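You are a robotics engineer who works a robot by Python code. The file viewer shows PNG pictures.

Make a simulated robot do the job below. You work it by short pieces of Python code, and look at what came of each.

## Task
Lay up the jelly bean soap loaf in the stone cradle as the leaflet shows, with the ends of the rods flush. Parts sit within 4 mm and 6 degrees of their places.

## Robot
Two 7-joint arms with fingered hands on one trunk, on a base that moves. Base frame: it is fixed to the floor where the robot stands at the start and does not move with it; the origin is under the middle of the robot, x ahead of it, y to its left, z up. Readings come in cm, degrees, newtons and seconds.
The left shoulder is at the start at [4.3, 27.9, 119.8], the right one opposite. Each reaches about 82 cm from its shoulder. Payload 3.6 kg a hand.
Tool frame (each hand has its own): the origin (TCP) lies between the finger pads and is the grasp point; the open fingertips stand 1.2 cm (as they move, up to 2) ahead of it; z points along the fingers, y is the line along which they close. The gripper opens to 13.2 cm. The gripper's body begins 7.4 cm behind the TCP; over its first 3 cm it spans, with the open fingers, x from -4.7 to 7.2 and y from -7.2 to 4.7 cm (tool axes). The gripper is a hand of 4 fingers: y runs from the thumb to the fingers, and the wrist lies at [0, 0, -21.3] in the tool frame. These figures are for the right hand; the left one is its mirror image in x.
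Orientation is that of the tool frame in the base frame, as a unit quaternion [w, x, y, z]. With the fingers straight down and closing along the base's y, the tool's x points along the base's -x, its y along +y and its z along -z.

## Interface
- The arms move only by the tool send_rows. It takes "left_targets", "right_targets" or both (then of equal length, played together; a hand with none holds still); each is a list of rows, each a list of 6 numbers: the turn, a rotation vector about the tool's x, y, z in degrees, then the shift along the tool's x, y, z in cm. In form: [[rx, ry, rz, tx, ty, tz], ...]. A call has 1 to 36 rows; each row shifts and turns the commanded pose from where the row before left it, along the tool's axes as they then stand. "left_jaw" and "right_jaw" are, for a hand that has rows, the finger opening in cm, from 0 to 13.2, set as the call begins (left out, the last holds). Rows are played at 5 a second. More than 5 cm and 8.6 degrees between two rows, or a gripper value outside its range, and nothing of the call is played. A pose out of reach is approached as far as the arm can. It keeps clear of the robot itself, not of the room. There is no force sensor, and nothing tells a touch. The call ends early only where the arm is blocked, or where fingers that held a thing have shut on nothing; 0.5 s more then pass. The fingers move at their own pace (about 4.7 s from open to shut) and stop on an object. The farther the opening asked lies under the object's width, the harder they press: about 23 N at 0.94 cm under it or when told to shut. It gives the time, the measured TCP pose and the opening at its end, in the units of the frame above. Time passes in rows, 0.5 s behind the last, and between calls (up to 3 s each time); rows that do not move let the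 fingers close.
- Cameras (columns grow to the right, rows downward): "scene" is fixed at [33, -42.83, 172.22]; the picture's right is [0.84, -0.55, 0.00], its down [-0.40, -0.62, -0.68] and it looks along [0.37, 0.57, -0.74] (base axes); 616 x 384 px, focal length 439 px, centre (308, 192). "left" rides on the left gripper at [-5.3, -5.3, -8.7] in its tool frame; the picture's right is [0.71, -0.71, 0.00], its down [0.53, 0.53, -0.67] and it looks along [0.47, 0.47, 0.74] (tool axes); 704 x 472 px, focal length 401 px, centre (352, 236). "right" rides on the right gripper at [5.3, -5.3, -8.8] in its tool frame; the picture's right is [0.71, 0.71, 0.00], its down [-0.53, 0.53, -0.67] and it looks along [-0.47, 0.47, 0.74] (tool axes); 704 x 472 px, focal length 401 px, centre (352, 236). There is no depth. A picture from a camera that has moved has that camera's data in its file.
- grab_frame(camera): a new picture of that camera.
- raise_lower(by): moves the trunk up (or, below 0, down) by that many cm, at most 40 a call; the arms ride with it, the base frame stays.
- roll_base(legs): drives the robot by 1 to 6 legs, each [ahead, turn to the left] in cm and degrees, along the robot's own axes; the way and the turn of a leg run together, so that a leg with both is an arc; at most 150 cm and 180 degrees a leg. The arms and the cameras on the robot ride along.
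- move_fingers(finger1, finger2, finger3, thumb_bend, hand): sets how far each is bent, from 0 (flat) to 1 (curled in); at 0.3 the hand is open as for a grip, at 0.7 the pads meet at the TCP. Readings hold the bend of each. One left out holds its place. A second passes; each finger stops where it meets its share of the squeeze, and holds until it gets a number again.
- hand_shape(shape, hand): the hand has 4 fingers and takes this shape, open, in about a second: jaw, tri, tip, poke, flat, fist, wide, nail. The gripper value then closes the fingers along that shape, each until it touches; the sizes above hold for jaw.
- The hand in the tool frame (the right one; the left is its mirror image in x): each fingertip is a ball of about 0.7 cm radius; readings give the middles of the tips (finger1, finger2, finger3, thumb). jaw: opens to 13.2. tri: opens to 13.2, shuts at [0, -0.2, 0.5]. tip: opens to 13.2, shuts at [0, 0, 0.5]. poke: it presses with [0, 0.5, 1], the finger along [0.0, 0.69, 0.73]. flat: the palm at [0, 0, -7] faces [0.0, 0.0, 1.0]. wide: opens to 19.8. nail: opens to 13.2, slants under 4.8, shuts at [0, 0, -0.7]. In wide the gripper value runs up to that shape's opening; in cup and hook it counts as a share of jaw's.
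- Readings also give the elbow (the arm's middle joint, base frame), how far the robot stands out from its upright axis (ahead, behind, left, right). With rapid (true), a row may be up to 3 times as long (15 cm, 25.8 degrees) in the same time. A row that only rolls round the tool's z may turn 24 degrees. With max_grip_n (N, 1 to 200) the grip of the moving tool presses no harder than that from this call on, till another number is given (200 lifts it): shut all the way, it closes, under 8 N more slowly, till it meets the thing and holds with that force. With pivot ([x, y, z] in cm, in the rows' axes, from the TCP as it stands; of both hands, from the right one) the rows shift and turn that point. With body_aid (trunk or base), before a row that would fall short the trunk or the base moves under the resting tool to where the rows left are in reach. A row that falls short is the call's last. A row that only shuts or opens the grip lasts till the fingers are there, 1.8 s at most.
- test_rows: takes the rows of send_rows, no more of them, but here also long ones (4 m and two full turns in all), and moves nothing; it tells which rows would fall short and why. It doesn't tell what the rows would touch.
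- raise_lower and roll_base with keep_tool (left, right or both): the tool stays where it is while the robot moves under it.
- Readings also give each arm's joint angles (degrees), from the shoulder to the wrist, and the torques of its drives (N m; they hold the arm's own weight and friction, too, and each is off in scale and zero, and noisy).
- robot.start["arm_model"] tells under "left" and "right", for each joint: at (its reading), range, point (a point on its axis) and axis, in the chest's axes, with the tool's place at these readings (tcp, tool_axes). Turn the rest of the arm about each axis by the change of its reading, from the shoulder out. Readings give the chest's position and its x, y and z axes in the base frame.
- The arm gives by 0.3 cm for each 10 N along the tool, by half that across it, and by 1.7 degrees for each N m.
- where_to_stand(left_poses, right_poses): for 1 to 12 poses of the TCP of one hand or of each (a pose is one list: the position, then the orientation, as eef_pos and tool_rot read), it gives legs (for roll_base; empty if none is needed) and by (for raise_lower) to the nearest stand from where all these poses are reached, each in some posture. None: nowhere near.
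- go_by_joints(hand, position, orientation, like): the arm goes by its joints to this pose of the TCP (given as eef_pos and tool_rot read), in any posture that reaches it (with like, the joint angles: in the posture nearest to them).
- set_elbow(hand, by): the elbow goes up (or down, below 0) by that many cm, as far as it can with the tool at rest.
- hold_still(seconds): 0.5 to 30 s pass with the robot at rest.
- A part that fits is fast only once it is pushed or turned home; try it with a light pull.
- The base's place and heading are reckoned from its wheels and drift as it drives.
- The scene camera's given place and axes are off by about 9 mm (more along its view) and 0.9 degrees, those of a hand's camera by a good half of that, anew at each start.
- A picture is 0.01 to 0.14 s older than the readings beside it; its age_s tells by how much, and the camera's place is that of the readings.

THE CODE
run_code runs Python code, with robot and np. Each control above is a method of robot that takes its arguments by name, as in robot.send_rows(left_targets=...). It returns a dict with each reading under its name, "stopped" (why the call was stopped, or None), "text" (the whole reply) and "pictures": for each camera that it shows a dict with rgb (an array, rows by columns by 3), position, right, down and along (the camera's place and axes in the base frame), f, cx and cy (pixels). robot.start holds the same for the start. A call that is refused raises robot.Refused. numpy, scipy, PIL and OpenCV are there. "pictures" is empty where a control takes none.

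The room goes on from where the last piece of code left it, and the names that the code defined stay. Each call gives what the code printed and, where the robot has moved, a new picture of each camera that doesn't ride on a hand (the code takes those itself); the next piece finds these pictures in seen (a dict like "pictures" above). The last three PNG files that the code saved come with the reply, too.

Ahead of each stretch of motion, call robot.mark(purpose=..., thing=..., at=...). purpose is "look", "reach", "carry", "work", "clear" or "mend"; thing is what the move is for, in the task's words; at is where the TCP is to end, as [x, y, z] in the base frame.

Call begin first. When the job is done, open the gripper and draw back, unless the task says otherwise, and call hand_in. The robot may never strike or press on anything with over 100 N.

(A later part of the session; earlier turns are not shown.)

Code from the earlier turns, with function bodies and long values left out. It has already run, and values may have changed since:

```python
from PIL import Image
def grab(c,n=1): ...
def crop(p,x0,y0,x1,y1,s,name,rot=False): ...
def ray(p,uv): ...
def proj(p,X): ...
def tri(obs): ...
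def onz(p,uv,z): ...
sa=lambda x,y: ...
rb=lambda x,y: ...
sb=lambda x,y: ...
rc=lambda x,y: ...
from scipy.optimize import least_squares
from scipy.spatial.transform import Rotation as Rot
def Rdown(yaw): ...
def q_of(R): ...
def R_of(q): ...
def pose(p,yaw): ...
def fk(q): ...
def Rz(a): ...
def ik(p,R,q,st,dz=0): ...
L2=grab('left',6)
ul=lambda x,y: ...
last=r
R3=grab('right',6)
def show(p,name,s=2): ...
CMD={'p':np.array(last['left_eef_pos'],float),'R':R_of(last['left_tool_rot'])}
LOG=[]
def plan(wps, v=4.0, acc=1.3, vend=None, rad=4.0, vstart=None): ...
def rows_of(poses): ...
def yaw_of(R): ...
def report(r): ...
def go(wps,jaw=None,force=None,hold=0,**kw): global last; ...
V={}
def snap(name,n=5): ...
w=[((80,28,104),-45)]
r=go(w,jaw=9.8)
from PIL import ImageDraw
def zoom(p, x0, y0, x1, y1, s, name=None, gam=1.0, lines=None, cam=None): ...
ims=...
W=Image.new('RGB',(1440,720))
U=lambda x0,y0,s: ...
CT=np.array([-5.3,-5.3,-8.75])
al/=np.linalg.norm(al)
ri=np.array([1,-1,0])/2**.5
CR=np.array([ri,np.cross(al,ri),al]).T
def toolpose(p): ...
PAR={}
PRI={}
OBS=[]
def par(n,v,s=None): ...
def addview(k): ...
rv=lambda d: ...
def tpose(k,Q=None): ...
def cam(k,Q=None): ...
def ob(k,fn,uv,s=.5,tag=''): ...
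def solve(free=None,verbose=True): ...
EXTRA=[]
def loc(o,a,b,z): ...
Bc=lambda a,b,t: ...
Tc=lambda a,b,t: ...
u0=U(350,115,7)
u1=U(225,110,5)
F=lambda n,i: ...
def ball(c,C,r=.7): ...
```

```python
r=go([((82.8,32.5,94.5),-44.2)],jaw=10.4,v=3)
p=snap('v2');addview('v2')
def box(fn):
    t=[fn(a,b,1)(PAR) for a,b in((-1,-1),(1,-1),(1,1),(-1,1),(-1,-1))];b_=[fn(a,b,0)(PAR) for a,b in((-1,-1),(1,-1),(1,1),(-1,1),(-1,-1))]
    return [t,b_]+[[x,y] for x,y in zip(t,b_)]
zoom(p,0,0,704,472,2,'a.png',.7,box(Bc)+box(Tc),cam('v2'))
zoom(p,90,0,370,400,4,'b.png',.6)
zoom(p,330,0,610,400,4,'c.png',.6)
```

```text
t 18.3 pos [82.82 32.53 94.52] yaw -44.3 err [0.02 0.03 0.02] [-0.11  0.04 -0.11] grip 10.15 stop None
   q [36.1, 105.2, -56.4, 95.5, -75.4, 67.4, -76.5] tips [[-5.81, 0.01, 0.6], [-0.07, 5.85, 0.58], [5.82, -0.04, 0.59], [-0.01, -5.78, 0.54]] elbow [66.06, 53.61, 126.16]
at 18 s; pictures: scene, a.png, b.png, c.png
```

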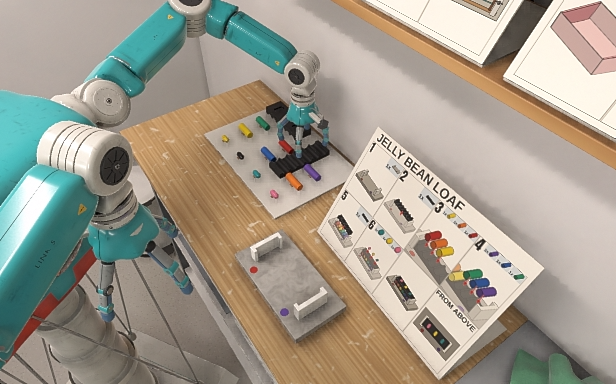

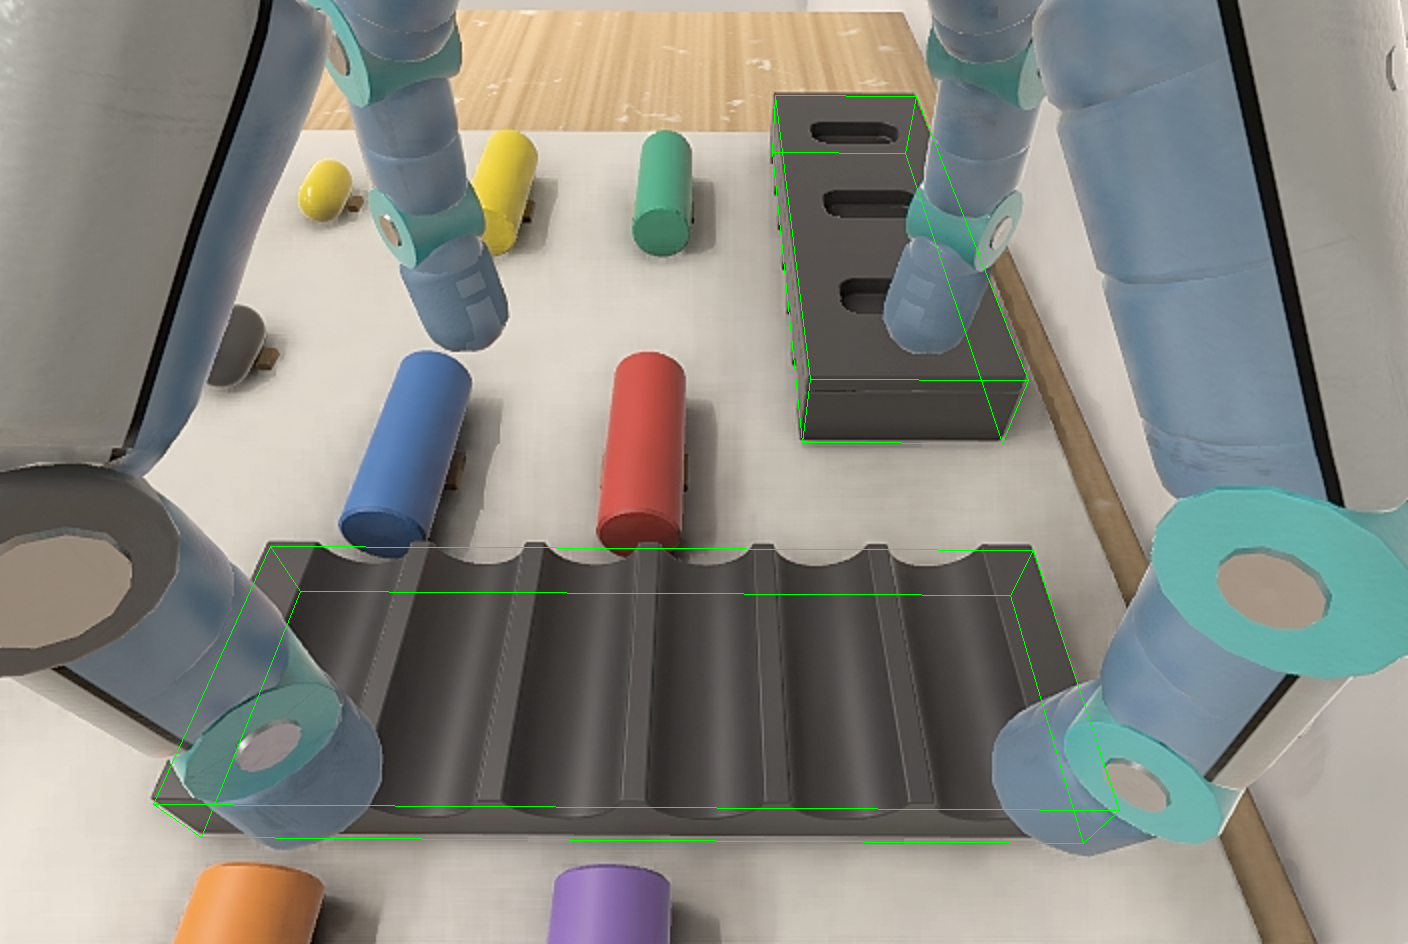

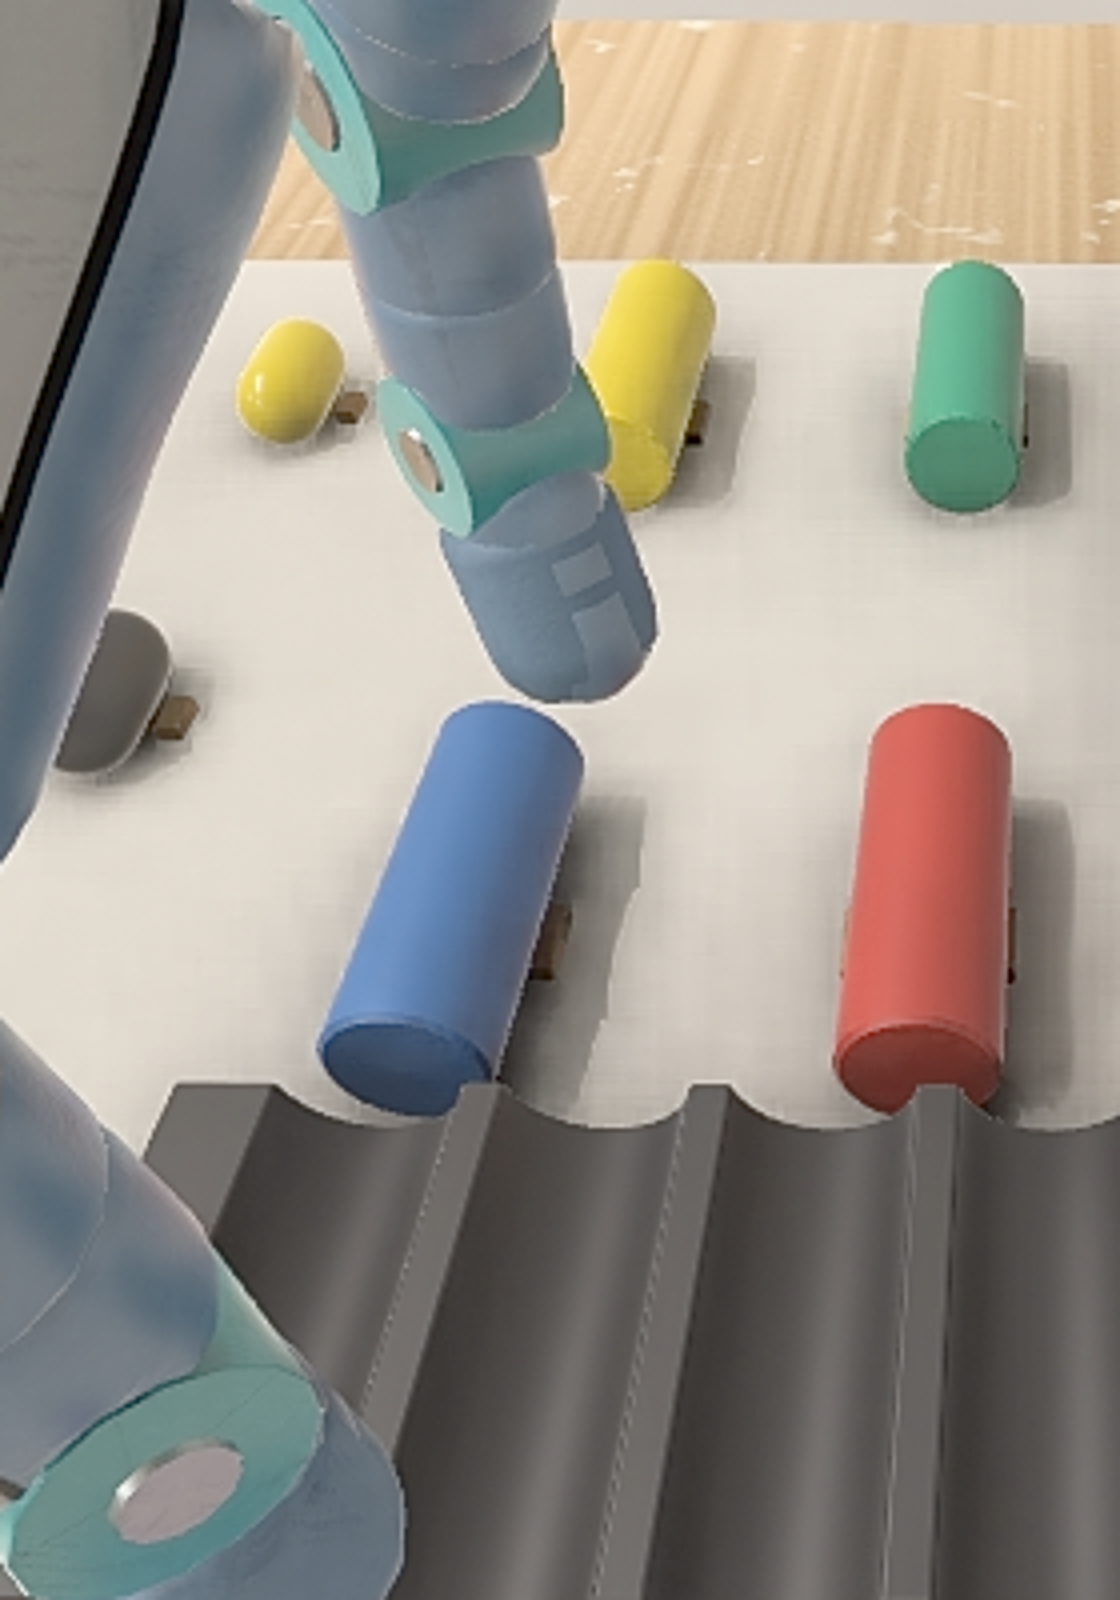

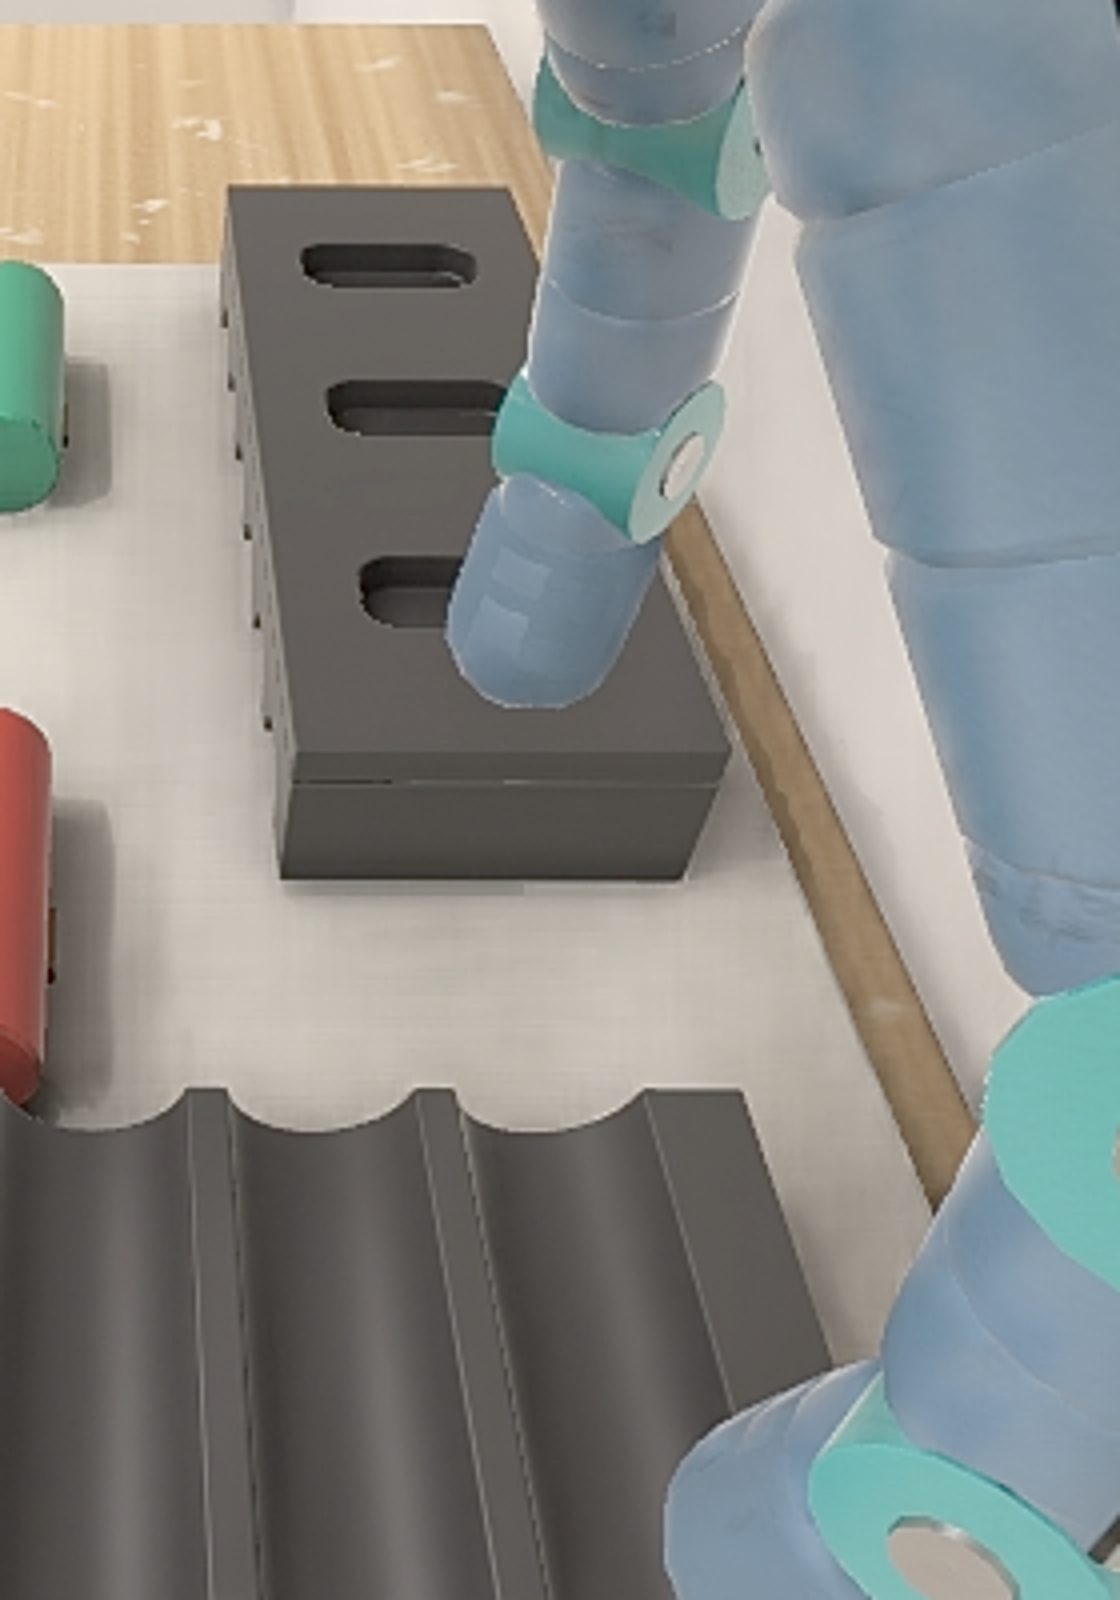

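```python
ub=U(90,0,4);uc=U(330,0,4)
for c,uv in [((-1,1,1),ub(176,1083)),((1,1,1),uc(743,1090)),((0,1,1),ub(936,1085)),((-1,-1,1),ul(151,798)),((-1,-1,0),ul(201,832)),((0,-1,1),ul(634,801))]: ob('v2',Bc(*c),uv,tag=('B',c))
for c,xy in [((1,1,1),(228,184)),((1,-1,1),(509,186)),((-1,-1,1),(733,752)),((-1,-1,0),(683,880)),((-1,1,0),(280,880)),((-1,1,1),(297,752))]: ob('v2',Tc(*c),uc(*xy),tag=('T',c))
ob('v2',lambda Q:Q['e_green'],ub(963,465));ob('v2',lambda Q:Q['e_blue'],ub(406,1069));ob('v2',lambda Q:Q['tabFL'],uc(486,24),.8)
par('e_red',[81,36,88]);ob('v2',lambda Q:Q['e_red'],ub(918,1072));ob('v1',lambda Q:Q['e_red'],u1(714,945));ob('v0',lambda Q:Q['e_red'],u0(589,875))
SIL=[]
def sil(k,i,uvs):
    t=V[k]['tips'];r=np.mean(np.linalg.norm(t[:,:2],axis=1));z=t[:,2].mean()
    c=np.array([[-r,0,z],[0,r,z],[r,0,z],[0,-r,z]][i])
    for uv in uvs:SIL.append((c,uv))
sil('v2',2,[ub(*x) for x in[(657,630),(643,668),(612,698),(560,702),(520,690)]])
sil('v2',1,[uc(*x) for x in[(447,635),(460,678),(495,705),(540,708),(590,692)]])
sil('v2',0,[ul(*x) for x in[(1005,730),(993,765),(1000,805),(1035,840)]])
sil('v2',3,[ul(*x) for x in[(370,725),(382,765),(370,800),(335,832)]])
sil('v0',2,[ul(*x) for x in[(403,308),(428,314),(452,307)]]);sil('v0',1,[ul(*x) for x in[(942,306),(968,316),(993,311)]])
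sil('v0',3,[ul(*x) for x in[(259,850),(245,900),(210,932)]]);sil('v0',0,[ul(*x) for x in[(1115,860),(1128,905),(1160,935)]])
def silres(Q,C):
    o=[]
    for c,uv in SIL:
        p0,d=ray(C['tool'],uv);o.append((np.linalg.norm(np.cross(c-p0,d))-.7)/.08)
    return np.array(o)
solve();EXTRA.append(silres);solve();print(silres(PAR,{'tool':cam('tool')})*.08)
```

```text
rms 0.42019062412062436
mt [-0.16  0.08  0.02] +- [0.21 0.21 0.35]
mr [-0.05 -0.02 -0.24] +- [0.08 0.09 0.1 ]
zm [87.28] +- [0.36]
B [81.75 32.65  0.66] +- [0.04 0.28 0.13]
T [88.17 48.76 90.64] +- [0.06 0.28 0.13]
LW [16.71  5.53] +- [0.06 0.02]
h [1.79 2.35] +- [0.03 0.03]
e_green [81.23 49.4  88.14] +- [0.06 0.32 0.38]
e_yellow [75.22 49.27 88.19] +- [0.07 0.35 0.4 ]
e_blue [75.38 36.2  88.22] +- [0.05 0.28 0.37]
tabFL [93.85 76.18 86.24] +- [0.21 0.72 0.45]
sw [0.7] +- [0.03]
s0 [ 6.84 -1.8 ] +- [0.26 0.44]
s1 [ 6.11 -1.69] +- [0.24 0.45]
e_red [81.38 36.27 88.2 ] +- [0.04 0.29 0.38]
rms 0.43910830085734365
mt [-0.19  0.07  0.47] +- [0.04 0.04 0.05]
mr [-0.05 -0.03 -0.27] +- [0.08 0.09 0.09]
zm [86.83] +- [0.09]
B [81.76 32.61  0.69] +- [0.04 0.07 0.12]
T [88.17 48.74 90.67] +- [0.06 0.11 0.13]
LW [16.71  5.53] +- [0.05 0.02]
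h [1.8  2.35] +- [0.03 0.03]
e_green [81.23 49.37 87.68] +- [0.06 0.19 0.14]
e_yellow [75.22 49.23 87.73] +- [0.06 0.23 0.2 ]
e_blue [75.38 36.16 87.76] +- [0.05 0.09 0.11]
tabFL [93.84 76.15 85.78] +- [0.2  0.67 0.29]
sw [0.7] +- [0.02]
s0 [ 6.88 -1.31] +- [0.04 0.04]
s1 [ 6.14 -1.21] +- [0.04 0.04]
e_red [81.38 36.24 87.74] +- [0.04 0.11 0.14]
[ 0.01 -0.05 -0.06 -0.07  0.01  0.03  0.   -0.03 -0.06  0.03 -0.01 -0.02  0.03  0.05 -0.03 -0.05 -0.05 -0.02 -0.01 -0.    0.06  0.03 -0.01  0.02  0.03  0.04
  0.02  0.04  0.05  0.02]
at 18 s; pictures: none, as the robot has not moved
```

```python
print(last['left_joint torques'])
r=go([((82.72,32.6,88.5),-44.2)],v=2,vend=.4)
print(r['left_joint torques'])
p=snap('v3');addview('v3')
zoom(p,0,0,704,472,2,'a.png',.7,box(Bc)+box(Tc),cam('v3'))
```

```text
[5.94, 11.06, 5.01, -1.43, 0.08, -0.09, -0.07]
t 20.0 pos [82.73 32.48 88.68] yaw -44.2 err [ 0.01 -0.12  0.18] [-0.15 -0.06  0.  ] grip 10.15 stop None
   q [32.3, 99.8, -58.8, 93.6, -79.5, 61.1, -75.3] tips [[-5.81, 0.01, 0.6], [-0.07, 5.85, 0.58], [5.82, -0.04, 0.59], [-0.01, -5.78, 0.54]] elbow [66.93, 53.03, 123.1]
[6.16, 10.67, 5.14, -0.87, -0.12, -0.06, 0.04]
at 20 s; pictures: scene, a.png
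```

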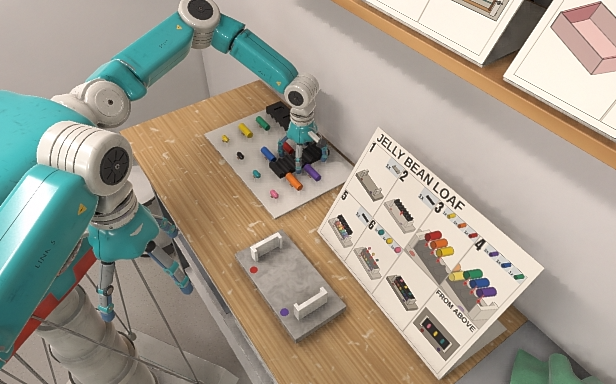

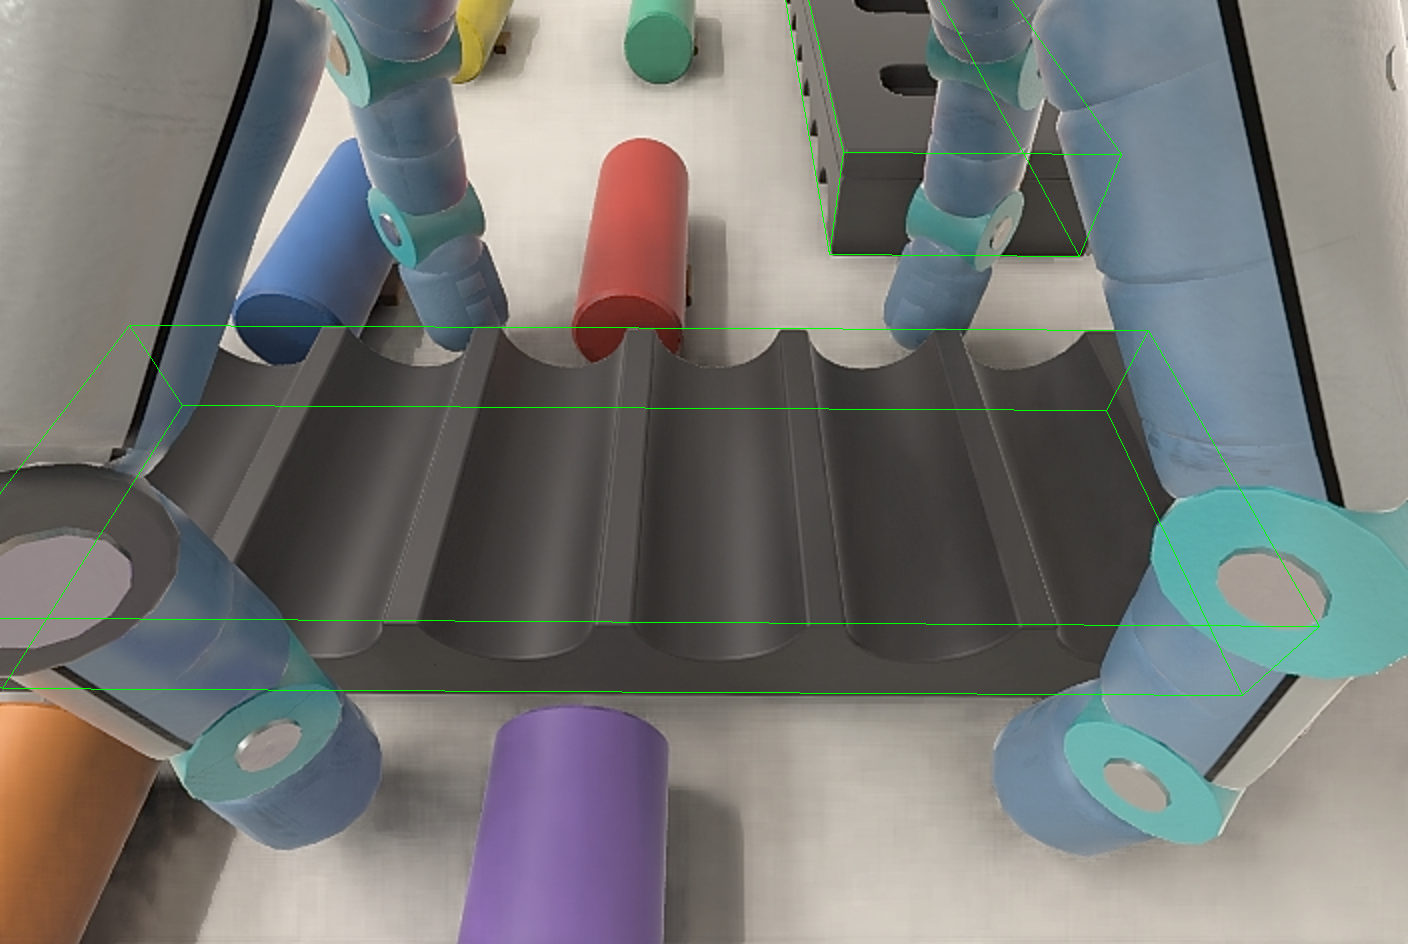

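```python
r=go([],jaw=7.2,force=15,hold=3)
print(r['left_bend'])
p=snap('v4');addview('v4')
zoom(p,0,0,704,472,2,'a.png',.7,box(Bc)+box(Tc),cam('v4'))
# cradle from the right camera
for n,uv,z in [('dotR',ul(474,597),88.6),('dotP',ul(683,560),88.6),('stFL',ul(375,475),88.6)]: print(n,onz(R3,uv,z))
print(onz(L2,ul(553,866),88.6+.47))
```

```text
t 21.9 pos [82.78 32.44 88.6 ] yaw -44.3 err [ 0.06 -0.16  0.1 ] [-0.07 -0.47 -0.11] grip 7.68 stop None
   q [32.3, 100.1, -58.7, 94.0, -80.0, 60.9, -74.8] tips [[-4.33, 0.0, 0.47], [-0.03, 4.16, 0.53], [4.32, 0.1, 0.5], [-0.03, -4.82, 0.58]] elbow [67.02, 53.24, 123.22]
[0.48, 0.49, 0.48, 0.45]
dotR [52.3   7.32 88.6 ]
dotP [52.44 -4.89 88.6 ]
stFL [63.13 13.51 88.6 ]
[64.08 13.95 89.07]
at 22 s; pictures: scene, a.png
```

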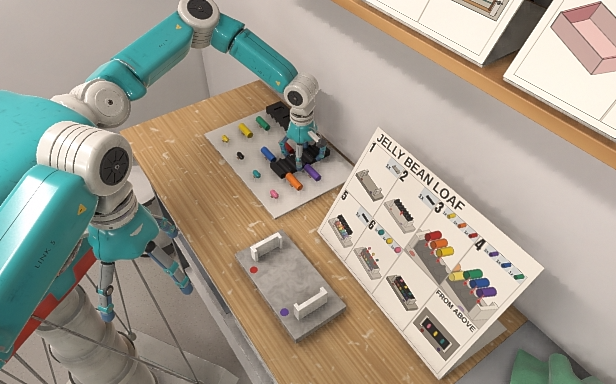

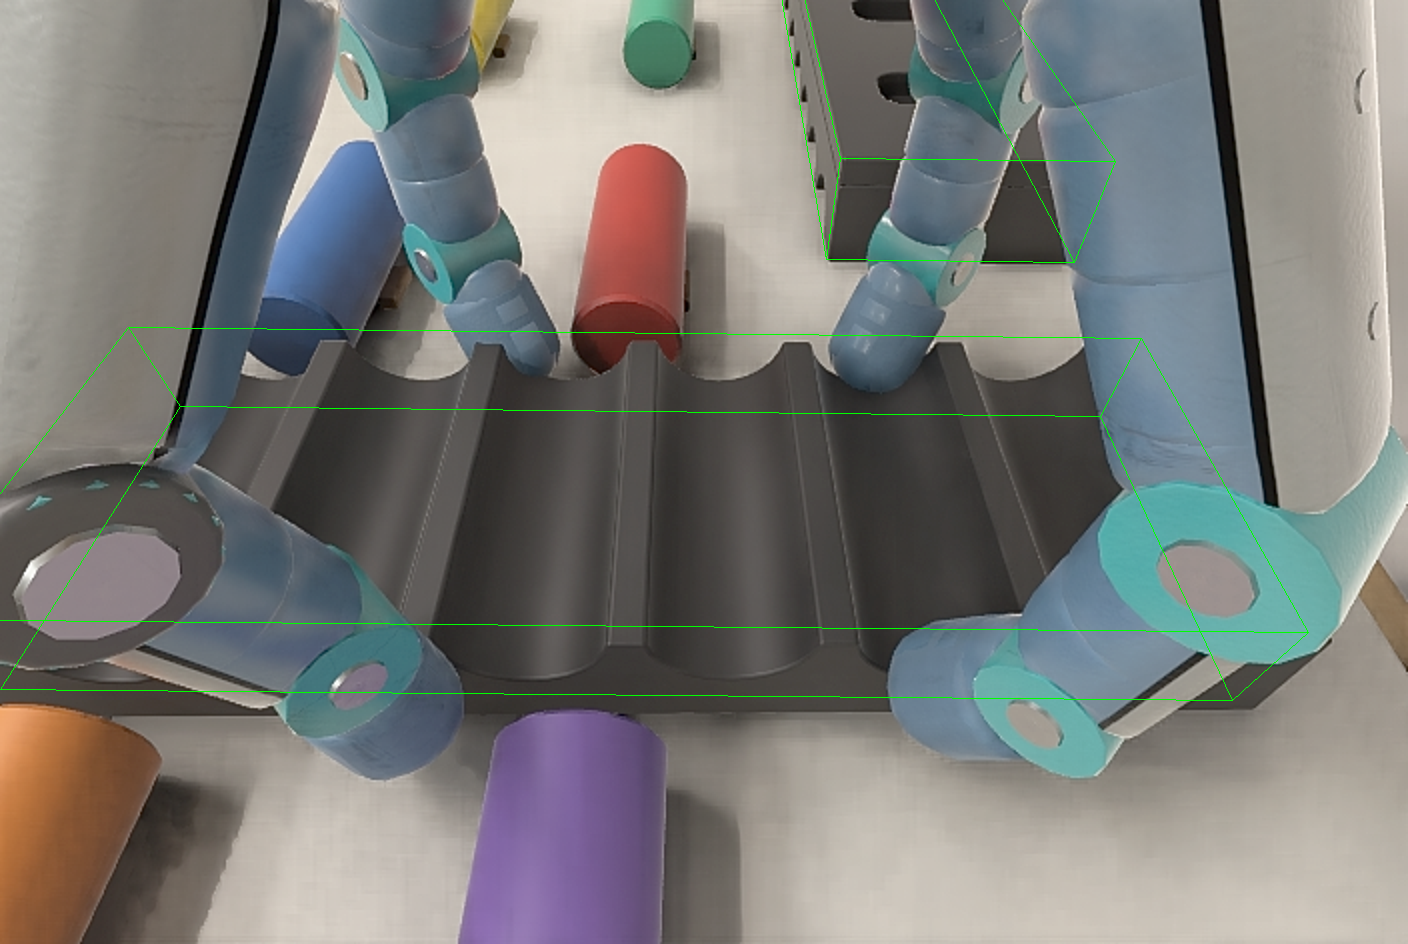

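```python
C=cam('tool');p=V['v4']
zoom(p,130,100,560,410,4,'a.png',.6,lines=[ball(t,C) for t in p['tips']],cam=C)
print(last['text'])
C4=cam('v4');t,R=tpose('v4')
for uv in [(332,341),(489,343),(643,341),(797,342),(950,342),(626,644),(838,643)]: print(onz(C4,ul(*uv),PAR['zm'][0]+1.8))
for uv in [(200,714),(700,713),(1254,708)]: print(onz(C4,ul(*uv),PAR['zm'][0]))
print(p['tips']@R.T+t)
def ony(p,uv,y):
    o,d=ray(p,uv);return o+d*(y-o[1])/d[1]
print(ony(C4,ul(735,679),29.6),ony(C4,ul(722,380),35.15))
```

```text
clock: 21.9
left_eef_pos: [82.78, 32.44, 88.6]
left_tool_rot: [0.004, 0.377, 0.926, 0.001]
left_grip_width: 7.68
left_shape: jaw
left_bend: [0.48, 0.49, 0.48, 0.45]
left_fingertips: [[-4.33, 0.0, 0.47], [-0.03, 4.16, 0.53], [4.32, 0.1, 0.5], [-0.03, -4.82, 0.58]]
left_joint angles: [32.3, 100.1, -58.7, 94.0, -80.0, 60.9, -74.8]
left_joint torques: [5.09, 9.72, 3.85, -0.52, 0.21, 0.23, 0.04]
left_elbow: [67.02, 53.24, 123.22]
right_eef_pos: [32.45, -2.12, 118.8]
right_tool_rot: [0.0, 0.475, 0.88, 0.001]
right_grip_width: 13.18
right_shape: jaw
right_bend: [0.3, 0.3, 0.3, 0.3]
right_fingertips: [[7.19, 0.13, 0.5], [0.02, 7.17, 0.5], [-7.18, -0.01, 0.49], [0.08, -7.3, 0.49]]
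right_joint angles: [107.8, 29.4, -59.3, 93.5, 111.1, -104.3, 2.1]
right_joint torques: [12.41, 4.07, 5.07, -1.82, -0.09, -0.07, 0.16]
right_elbow: [8.33, -15.99, 132.13]
left joints allow a turn about the tool's z of: [90.0, -240.0]
trunk travel left (down, up): [-46.1, 21.4]
robot x, y, heading: [13.43, 27.92, -56.5]
stands out: [43.4, 25.0, 67.4, 35.5]
chest position: [13.52, 27.26, 118.4]
chest axes: [[0.5498, -0.8351, -0.0186], [0.8352, 0.5499, 0.0002], [0.0101, -0.0156, 0.9998]]
[76.82 35.02 88.63]
[79.36 35.05 88.63]
[81.85 35.17 88.63]
[84.37 35.21 88.63]
[86.88 35.28 88.63]
[82.03 29.61 88.63]
[84.52 29.67 88.63]
[76.27 29.46 86.83]
[82.91 29.61 86.83]
[90.39 29.85 86.83]
[[85.84 29.42 88.21]
 [85.67 35.4  88.14]
 [79.72 35.53 88.12]
 [79.4  28.97 88.05]]
[83.34 29.6  87.83] [83.16 35.15 87.83]
at 22 s; pictures: a.png
```

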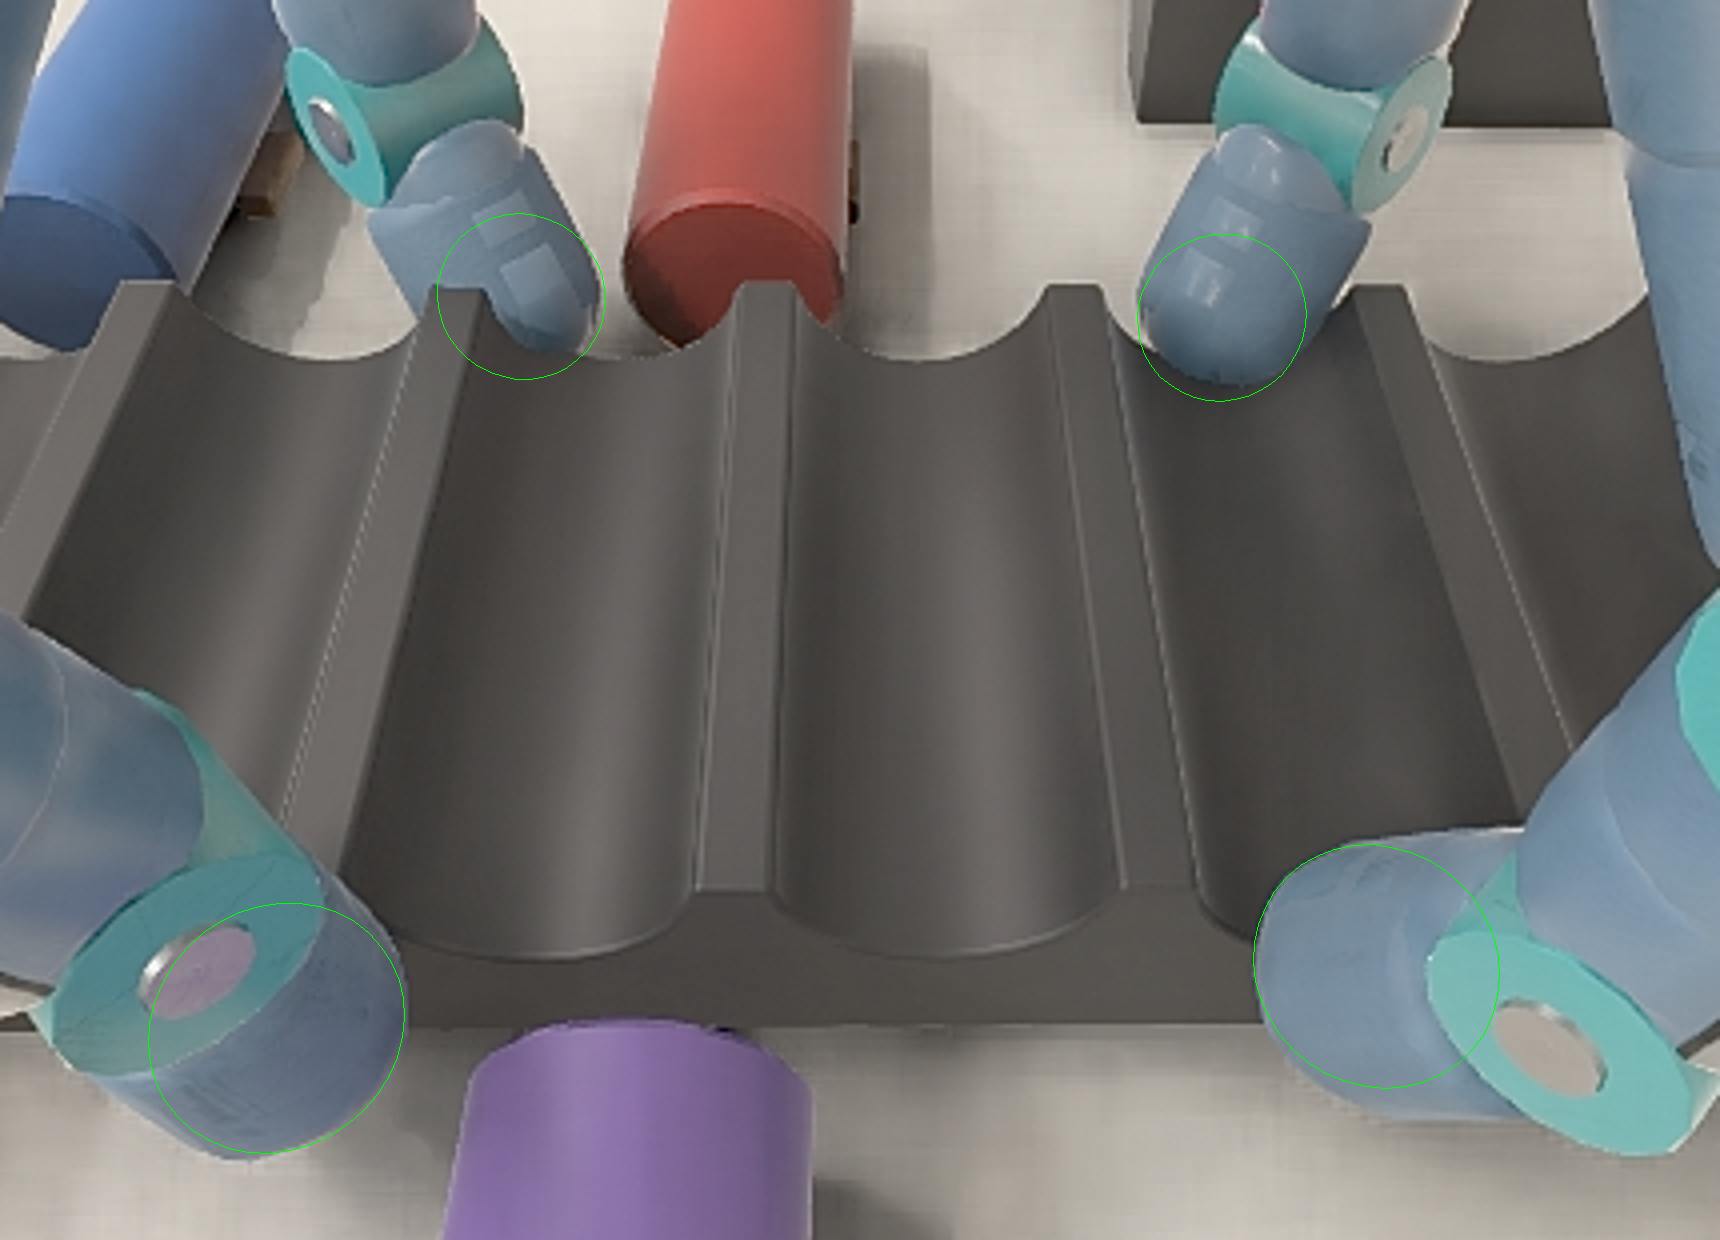

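```python
def go(wps,jaw=None,force=None,hold=0,pre=0,**kw):
    global last
    poses=plan(wps,**kw) if wps else []
    rows=[[0.]*6]*pre+rows_of(poses)+[[0.]*6]*hold
    assert len(rows)<=36,len(rows)
    a={'left_targets':rows}
    if jaw is not None:a['left_jaw']=float(jaw)
    if force is not None:a['max_grip_n']=force
    r=robot.send_rows(**a);last=r
    if r['stopped']:
        print(r['text']);CMD['p']=np.array(r['left_eef_pos'],float);CMD['R']=R_of(r['left_tool_rot'])
    elif poses: CMD['p'],CMD['R']=poses[-1]
    LOG.append((CMD['p'].copy(),CMD['R'].copy(),{k:v for k,v in r.items() if k!='pictures'}))
    report(r);print('   tq',r['left_joint torques']);return r
robot.mark(purpose='mend',thing='grooved base slab',at=[82.9,32.4,88.1])
r=go([((82.9,32.55,87.98),-43.7)],jaw=9.6,pre=2,v=1,acc=.3)
p=snap('v5');addview('v5');zoom(p,0,0,704,472,2,'a.png',.7)
r=go([],jaw=7.2,force=15,hold=2)
p=snap('v6');addview('v6');zoom(p,0,0,704,472,2,'b.png',.7)
```

```text
t 23.9 pos [82.9  32.49 88.07] yaw -43.7 err [ 0.   -0.06  0.09] [0.04 0.11 0.01] grip 9.79 stop None
   q [32.3, 99.0, -58.9, 92.7, -79.8, 61.3, -75.0] tips [[-5.51, 0.03, 0.57], [-0.04, 5.58, 0.49], [5.52, 0.04, 0.51], [-0.02, -5.48, 0.48]] elbow [66.78, 52.85, 122.75]
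   tq [5.73, 11.72, 4.66, -0.49, 0.03, -0.06, -0.06]
t 25.4 pos [82.89 32.52 88.06] yaw -43.7 err [-0.01 -0.03  0.08] [0.15 0.06 0.01] grip 7.74 stop None
   q [32.3, 99.0, -58.9, 92.7, -79.9, 61.3, -74.9] tips [[-4.61, 0.05, 0.45], [0.03, 4.4, 0.49], [4.31, 0.03, 0.51], [-0.04, -4.71, 0.46]] elbow [66.78, 52.85, 122.75]
   tq [6.7, 10.77, 4.49, -0.79, 0.1, 0.13, -0.06]
at 25 s; pictures: scene, a.png, b.png
```

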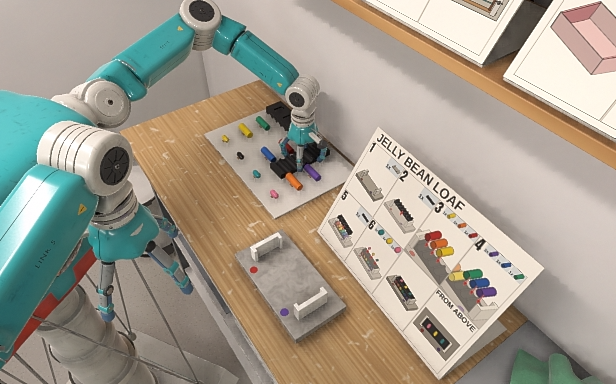

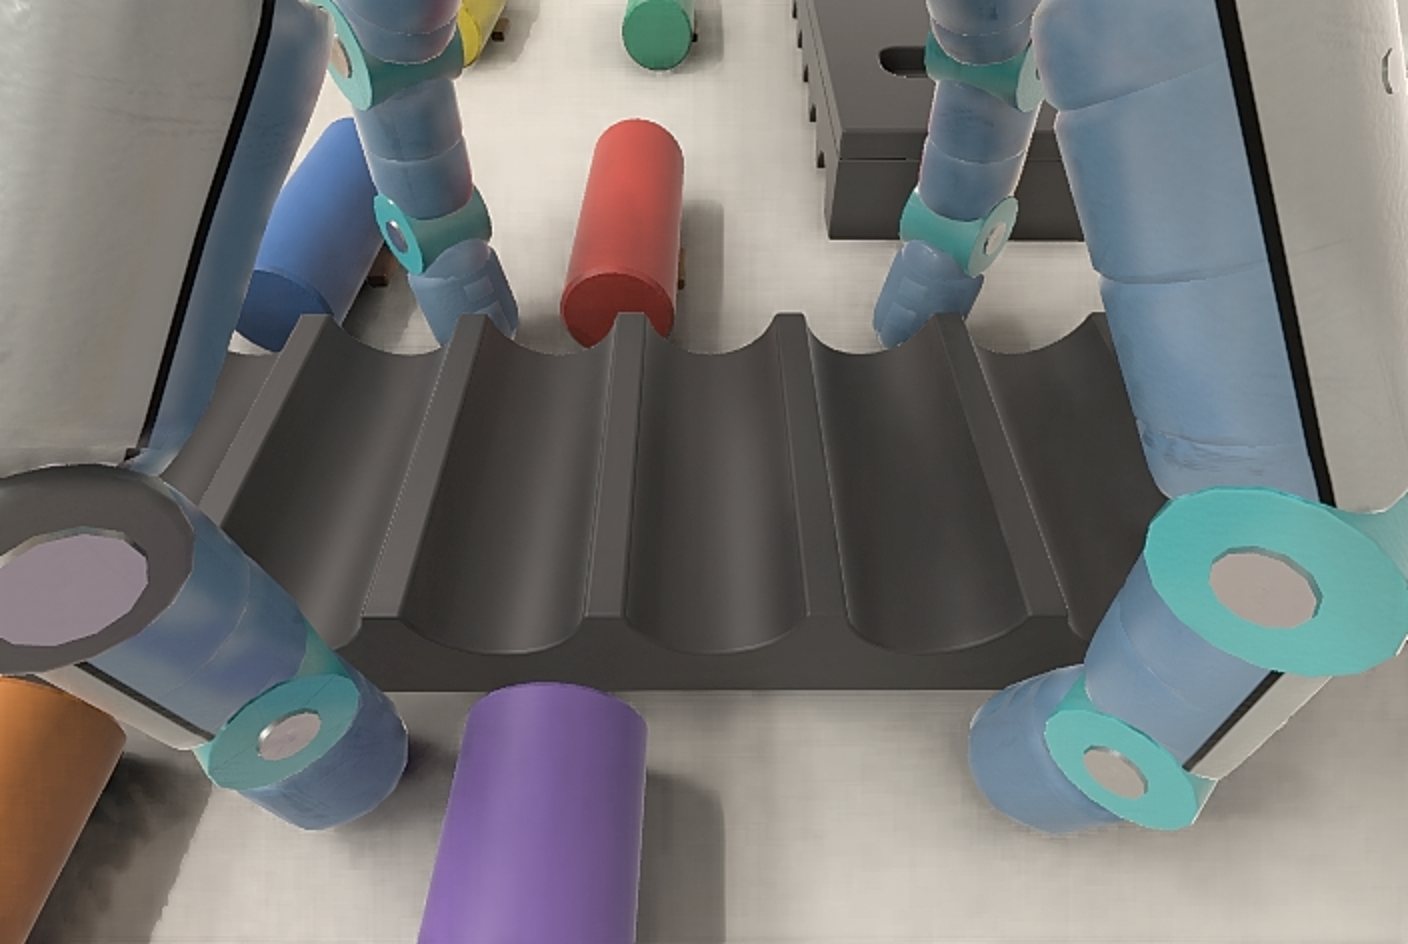

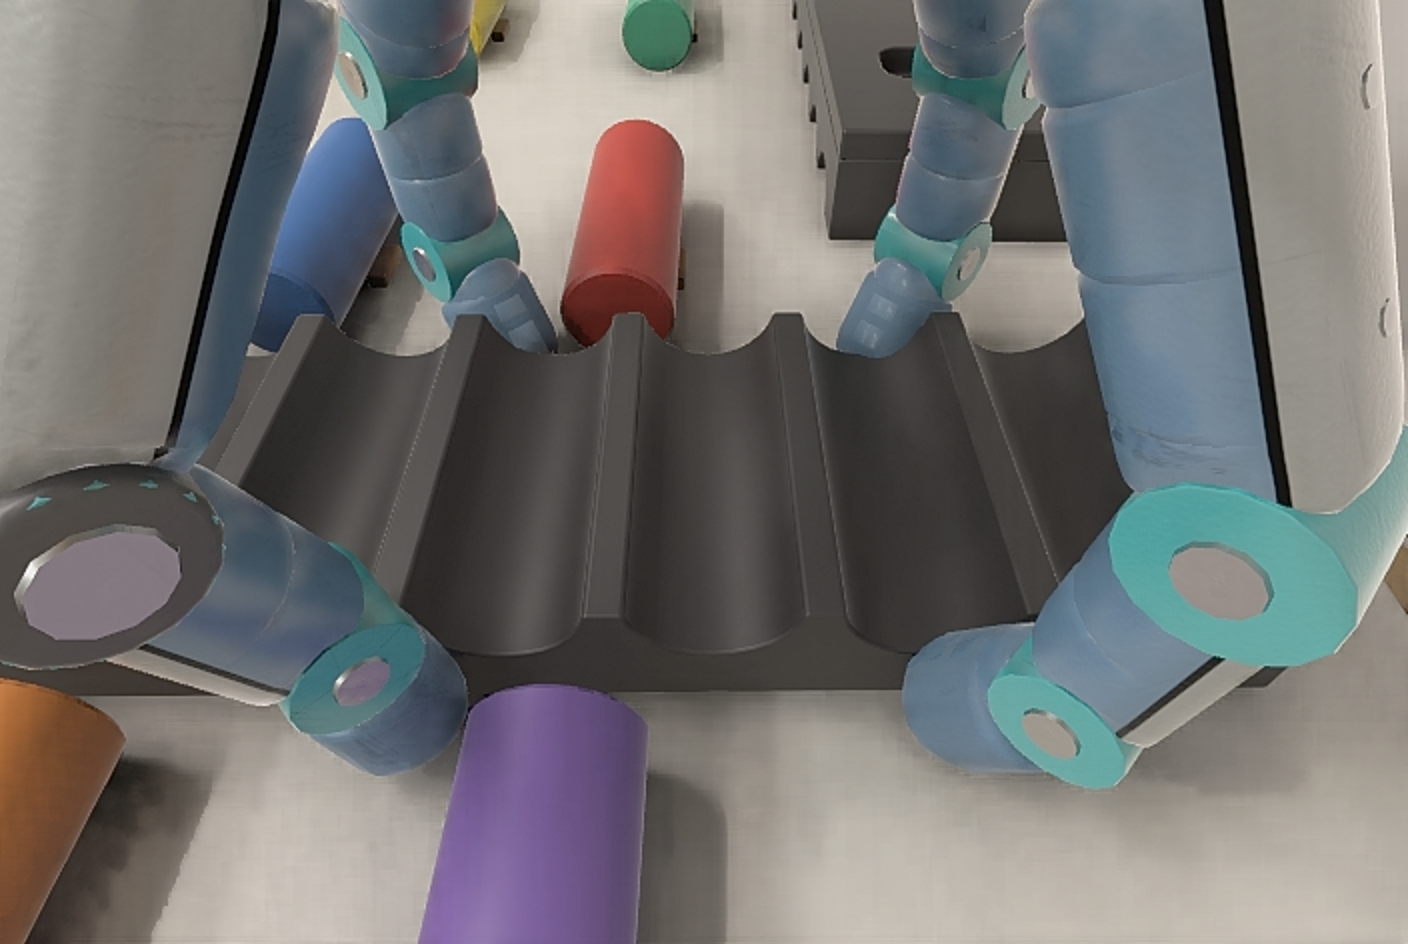

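```python
robot.mark(purpose='carry',thing='grooved base slab',at=[58.5,0.5,89.8])
r=go([((82.9,32.55,91.5),-43.7)],v=1.0,acc=.4)
p=snap('v7');addview('v7');zoom(p,0,0,704,472,2,'a.png',.6)
```

```text
t 27.1 pos [83.05 32.35 91.54] yaw -43.7 err [ 0.15 -0.2   0.04] [0.15 0.06 0.01] grip 7.75 stop None
   q [33.9, 102.3, -57.0, 94.4, -77.6, 64.8, -75.3] tips [[-4.61, 0.05, 0.45], [0.03, 4.4, 0.49], [4.31, 0.03, 0.51], [-0.04, -4.71, 0.46]] elbow [66.48, 53.05, 124.73]
   tq [6.97, 11.11, 5.12, -0.83, 0.03, 0.02, -0.03]
at 27 s; pictures: scene, a.png
```

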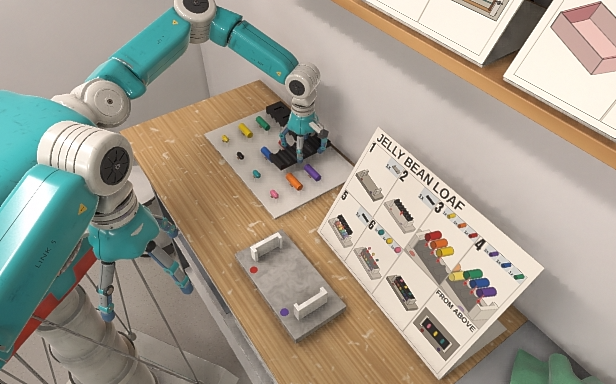

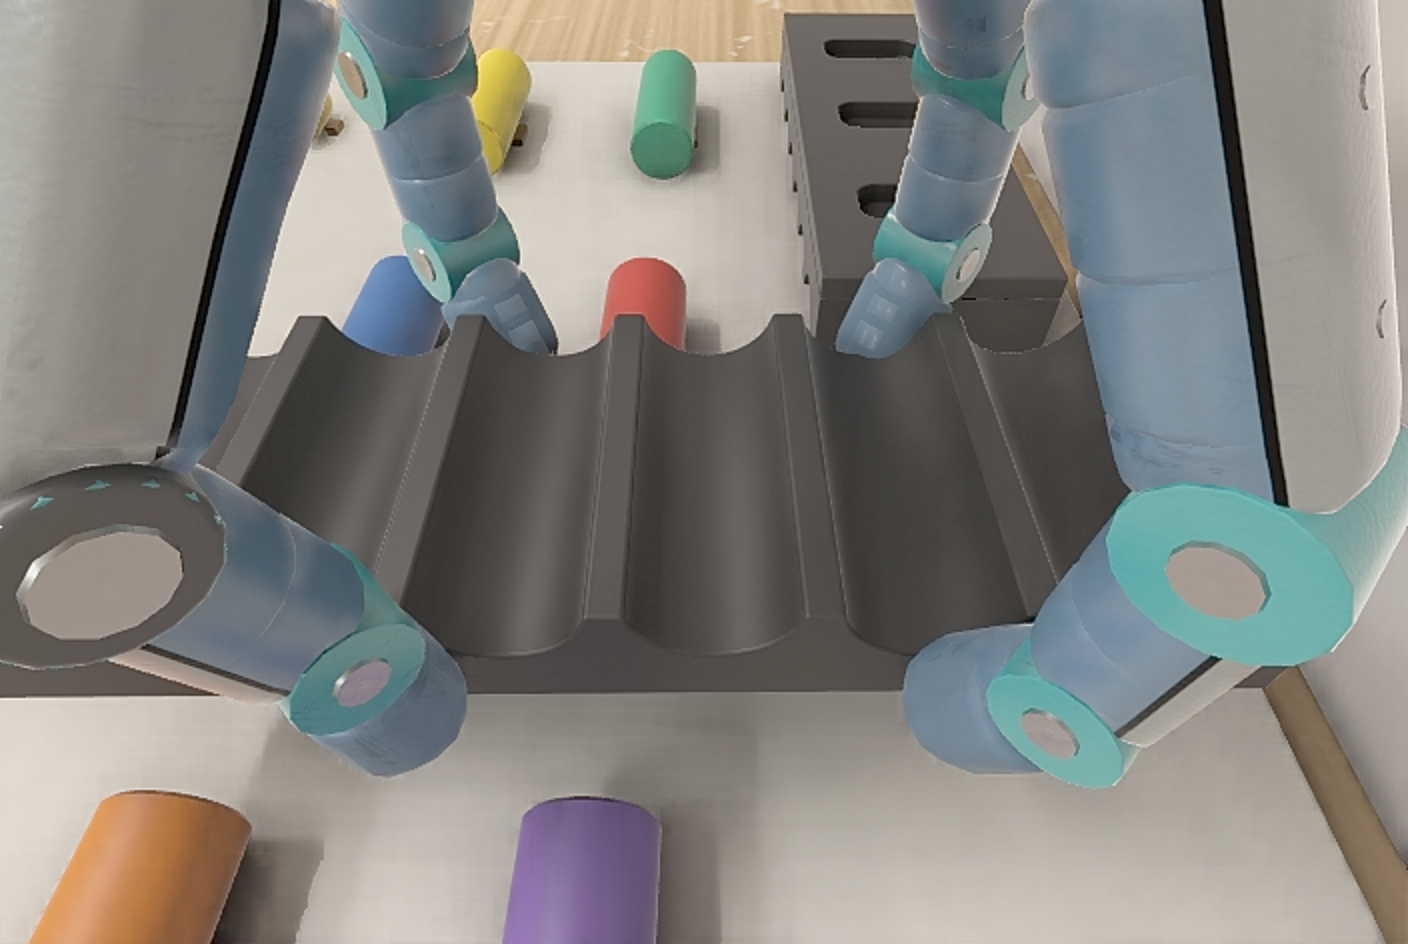

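```python
w=[((80,31.5,97),-47),((64,22,104),-105),((57.5,2,103),-132.5)]
print(robot.test_rows(left_targets=rows_of(plan(w,rad=10)))['text'])
r=go(w,v=4,acc=.9,rad=10)
p=snap('v8');addview('v8');zoom(p,0,0,704,472,2,'a.png',.9)
R4=grab('right',4);zoom(R4,150,100,450,350,4,'b.png')
```

```text
every row is in reach
left fingertips at the last pose, as now bent (base frame): [[54.4, -1.5, 102.5], [60.8, -1.1, 102.5], [60.5, 5.0, 102.5], [54.1, 5.0, 102.5]]
t 31.4 pos [ 57.63   1.89 102.9 ] yaw -132.5 err [ 0.13 -0.11 -0.1 ] [0.01 0.26 0.04] grip 7.73 stop None
   q [72.6, 54.9, -53.7, 102.8, -90.6, 101.8, -104.4] tips [[-4.45, 0.0, 0.53], [0.03, 4.49, 0.45], [4.42, -0.03, 0.52], [-0.04, -4.71, 0.46]] elbow [68.16, 28.15, 118.51]
   tq [13.84, 4.69, 5.84, 0.67, 0.04, -0.01, 0.02]
at 31 s; pictures: scene, a.png, b.png
```

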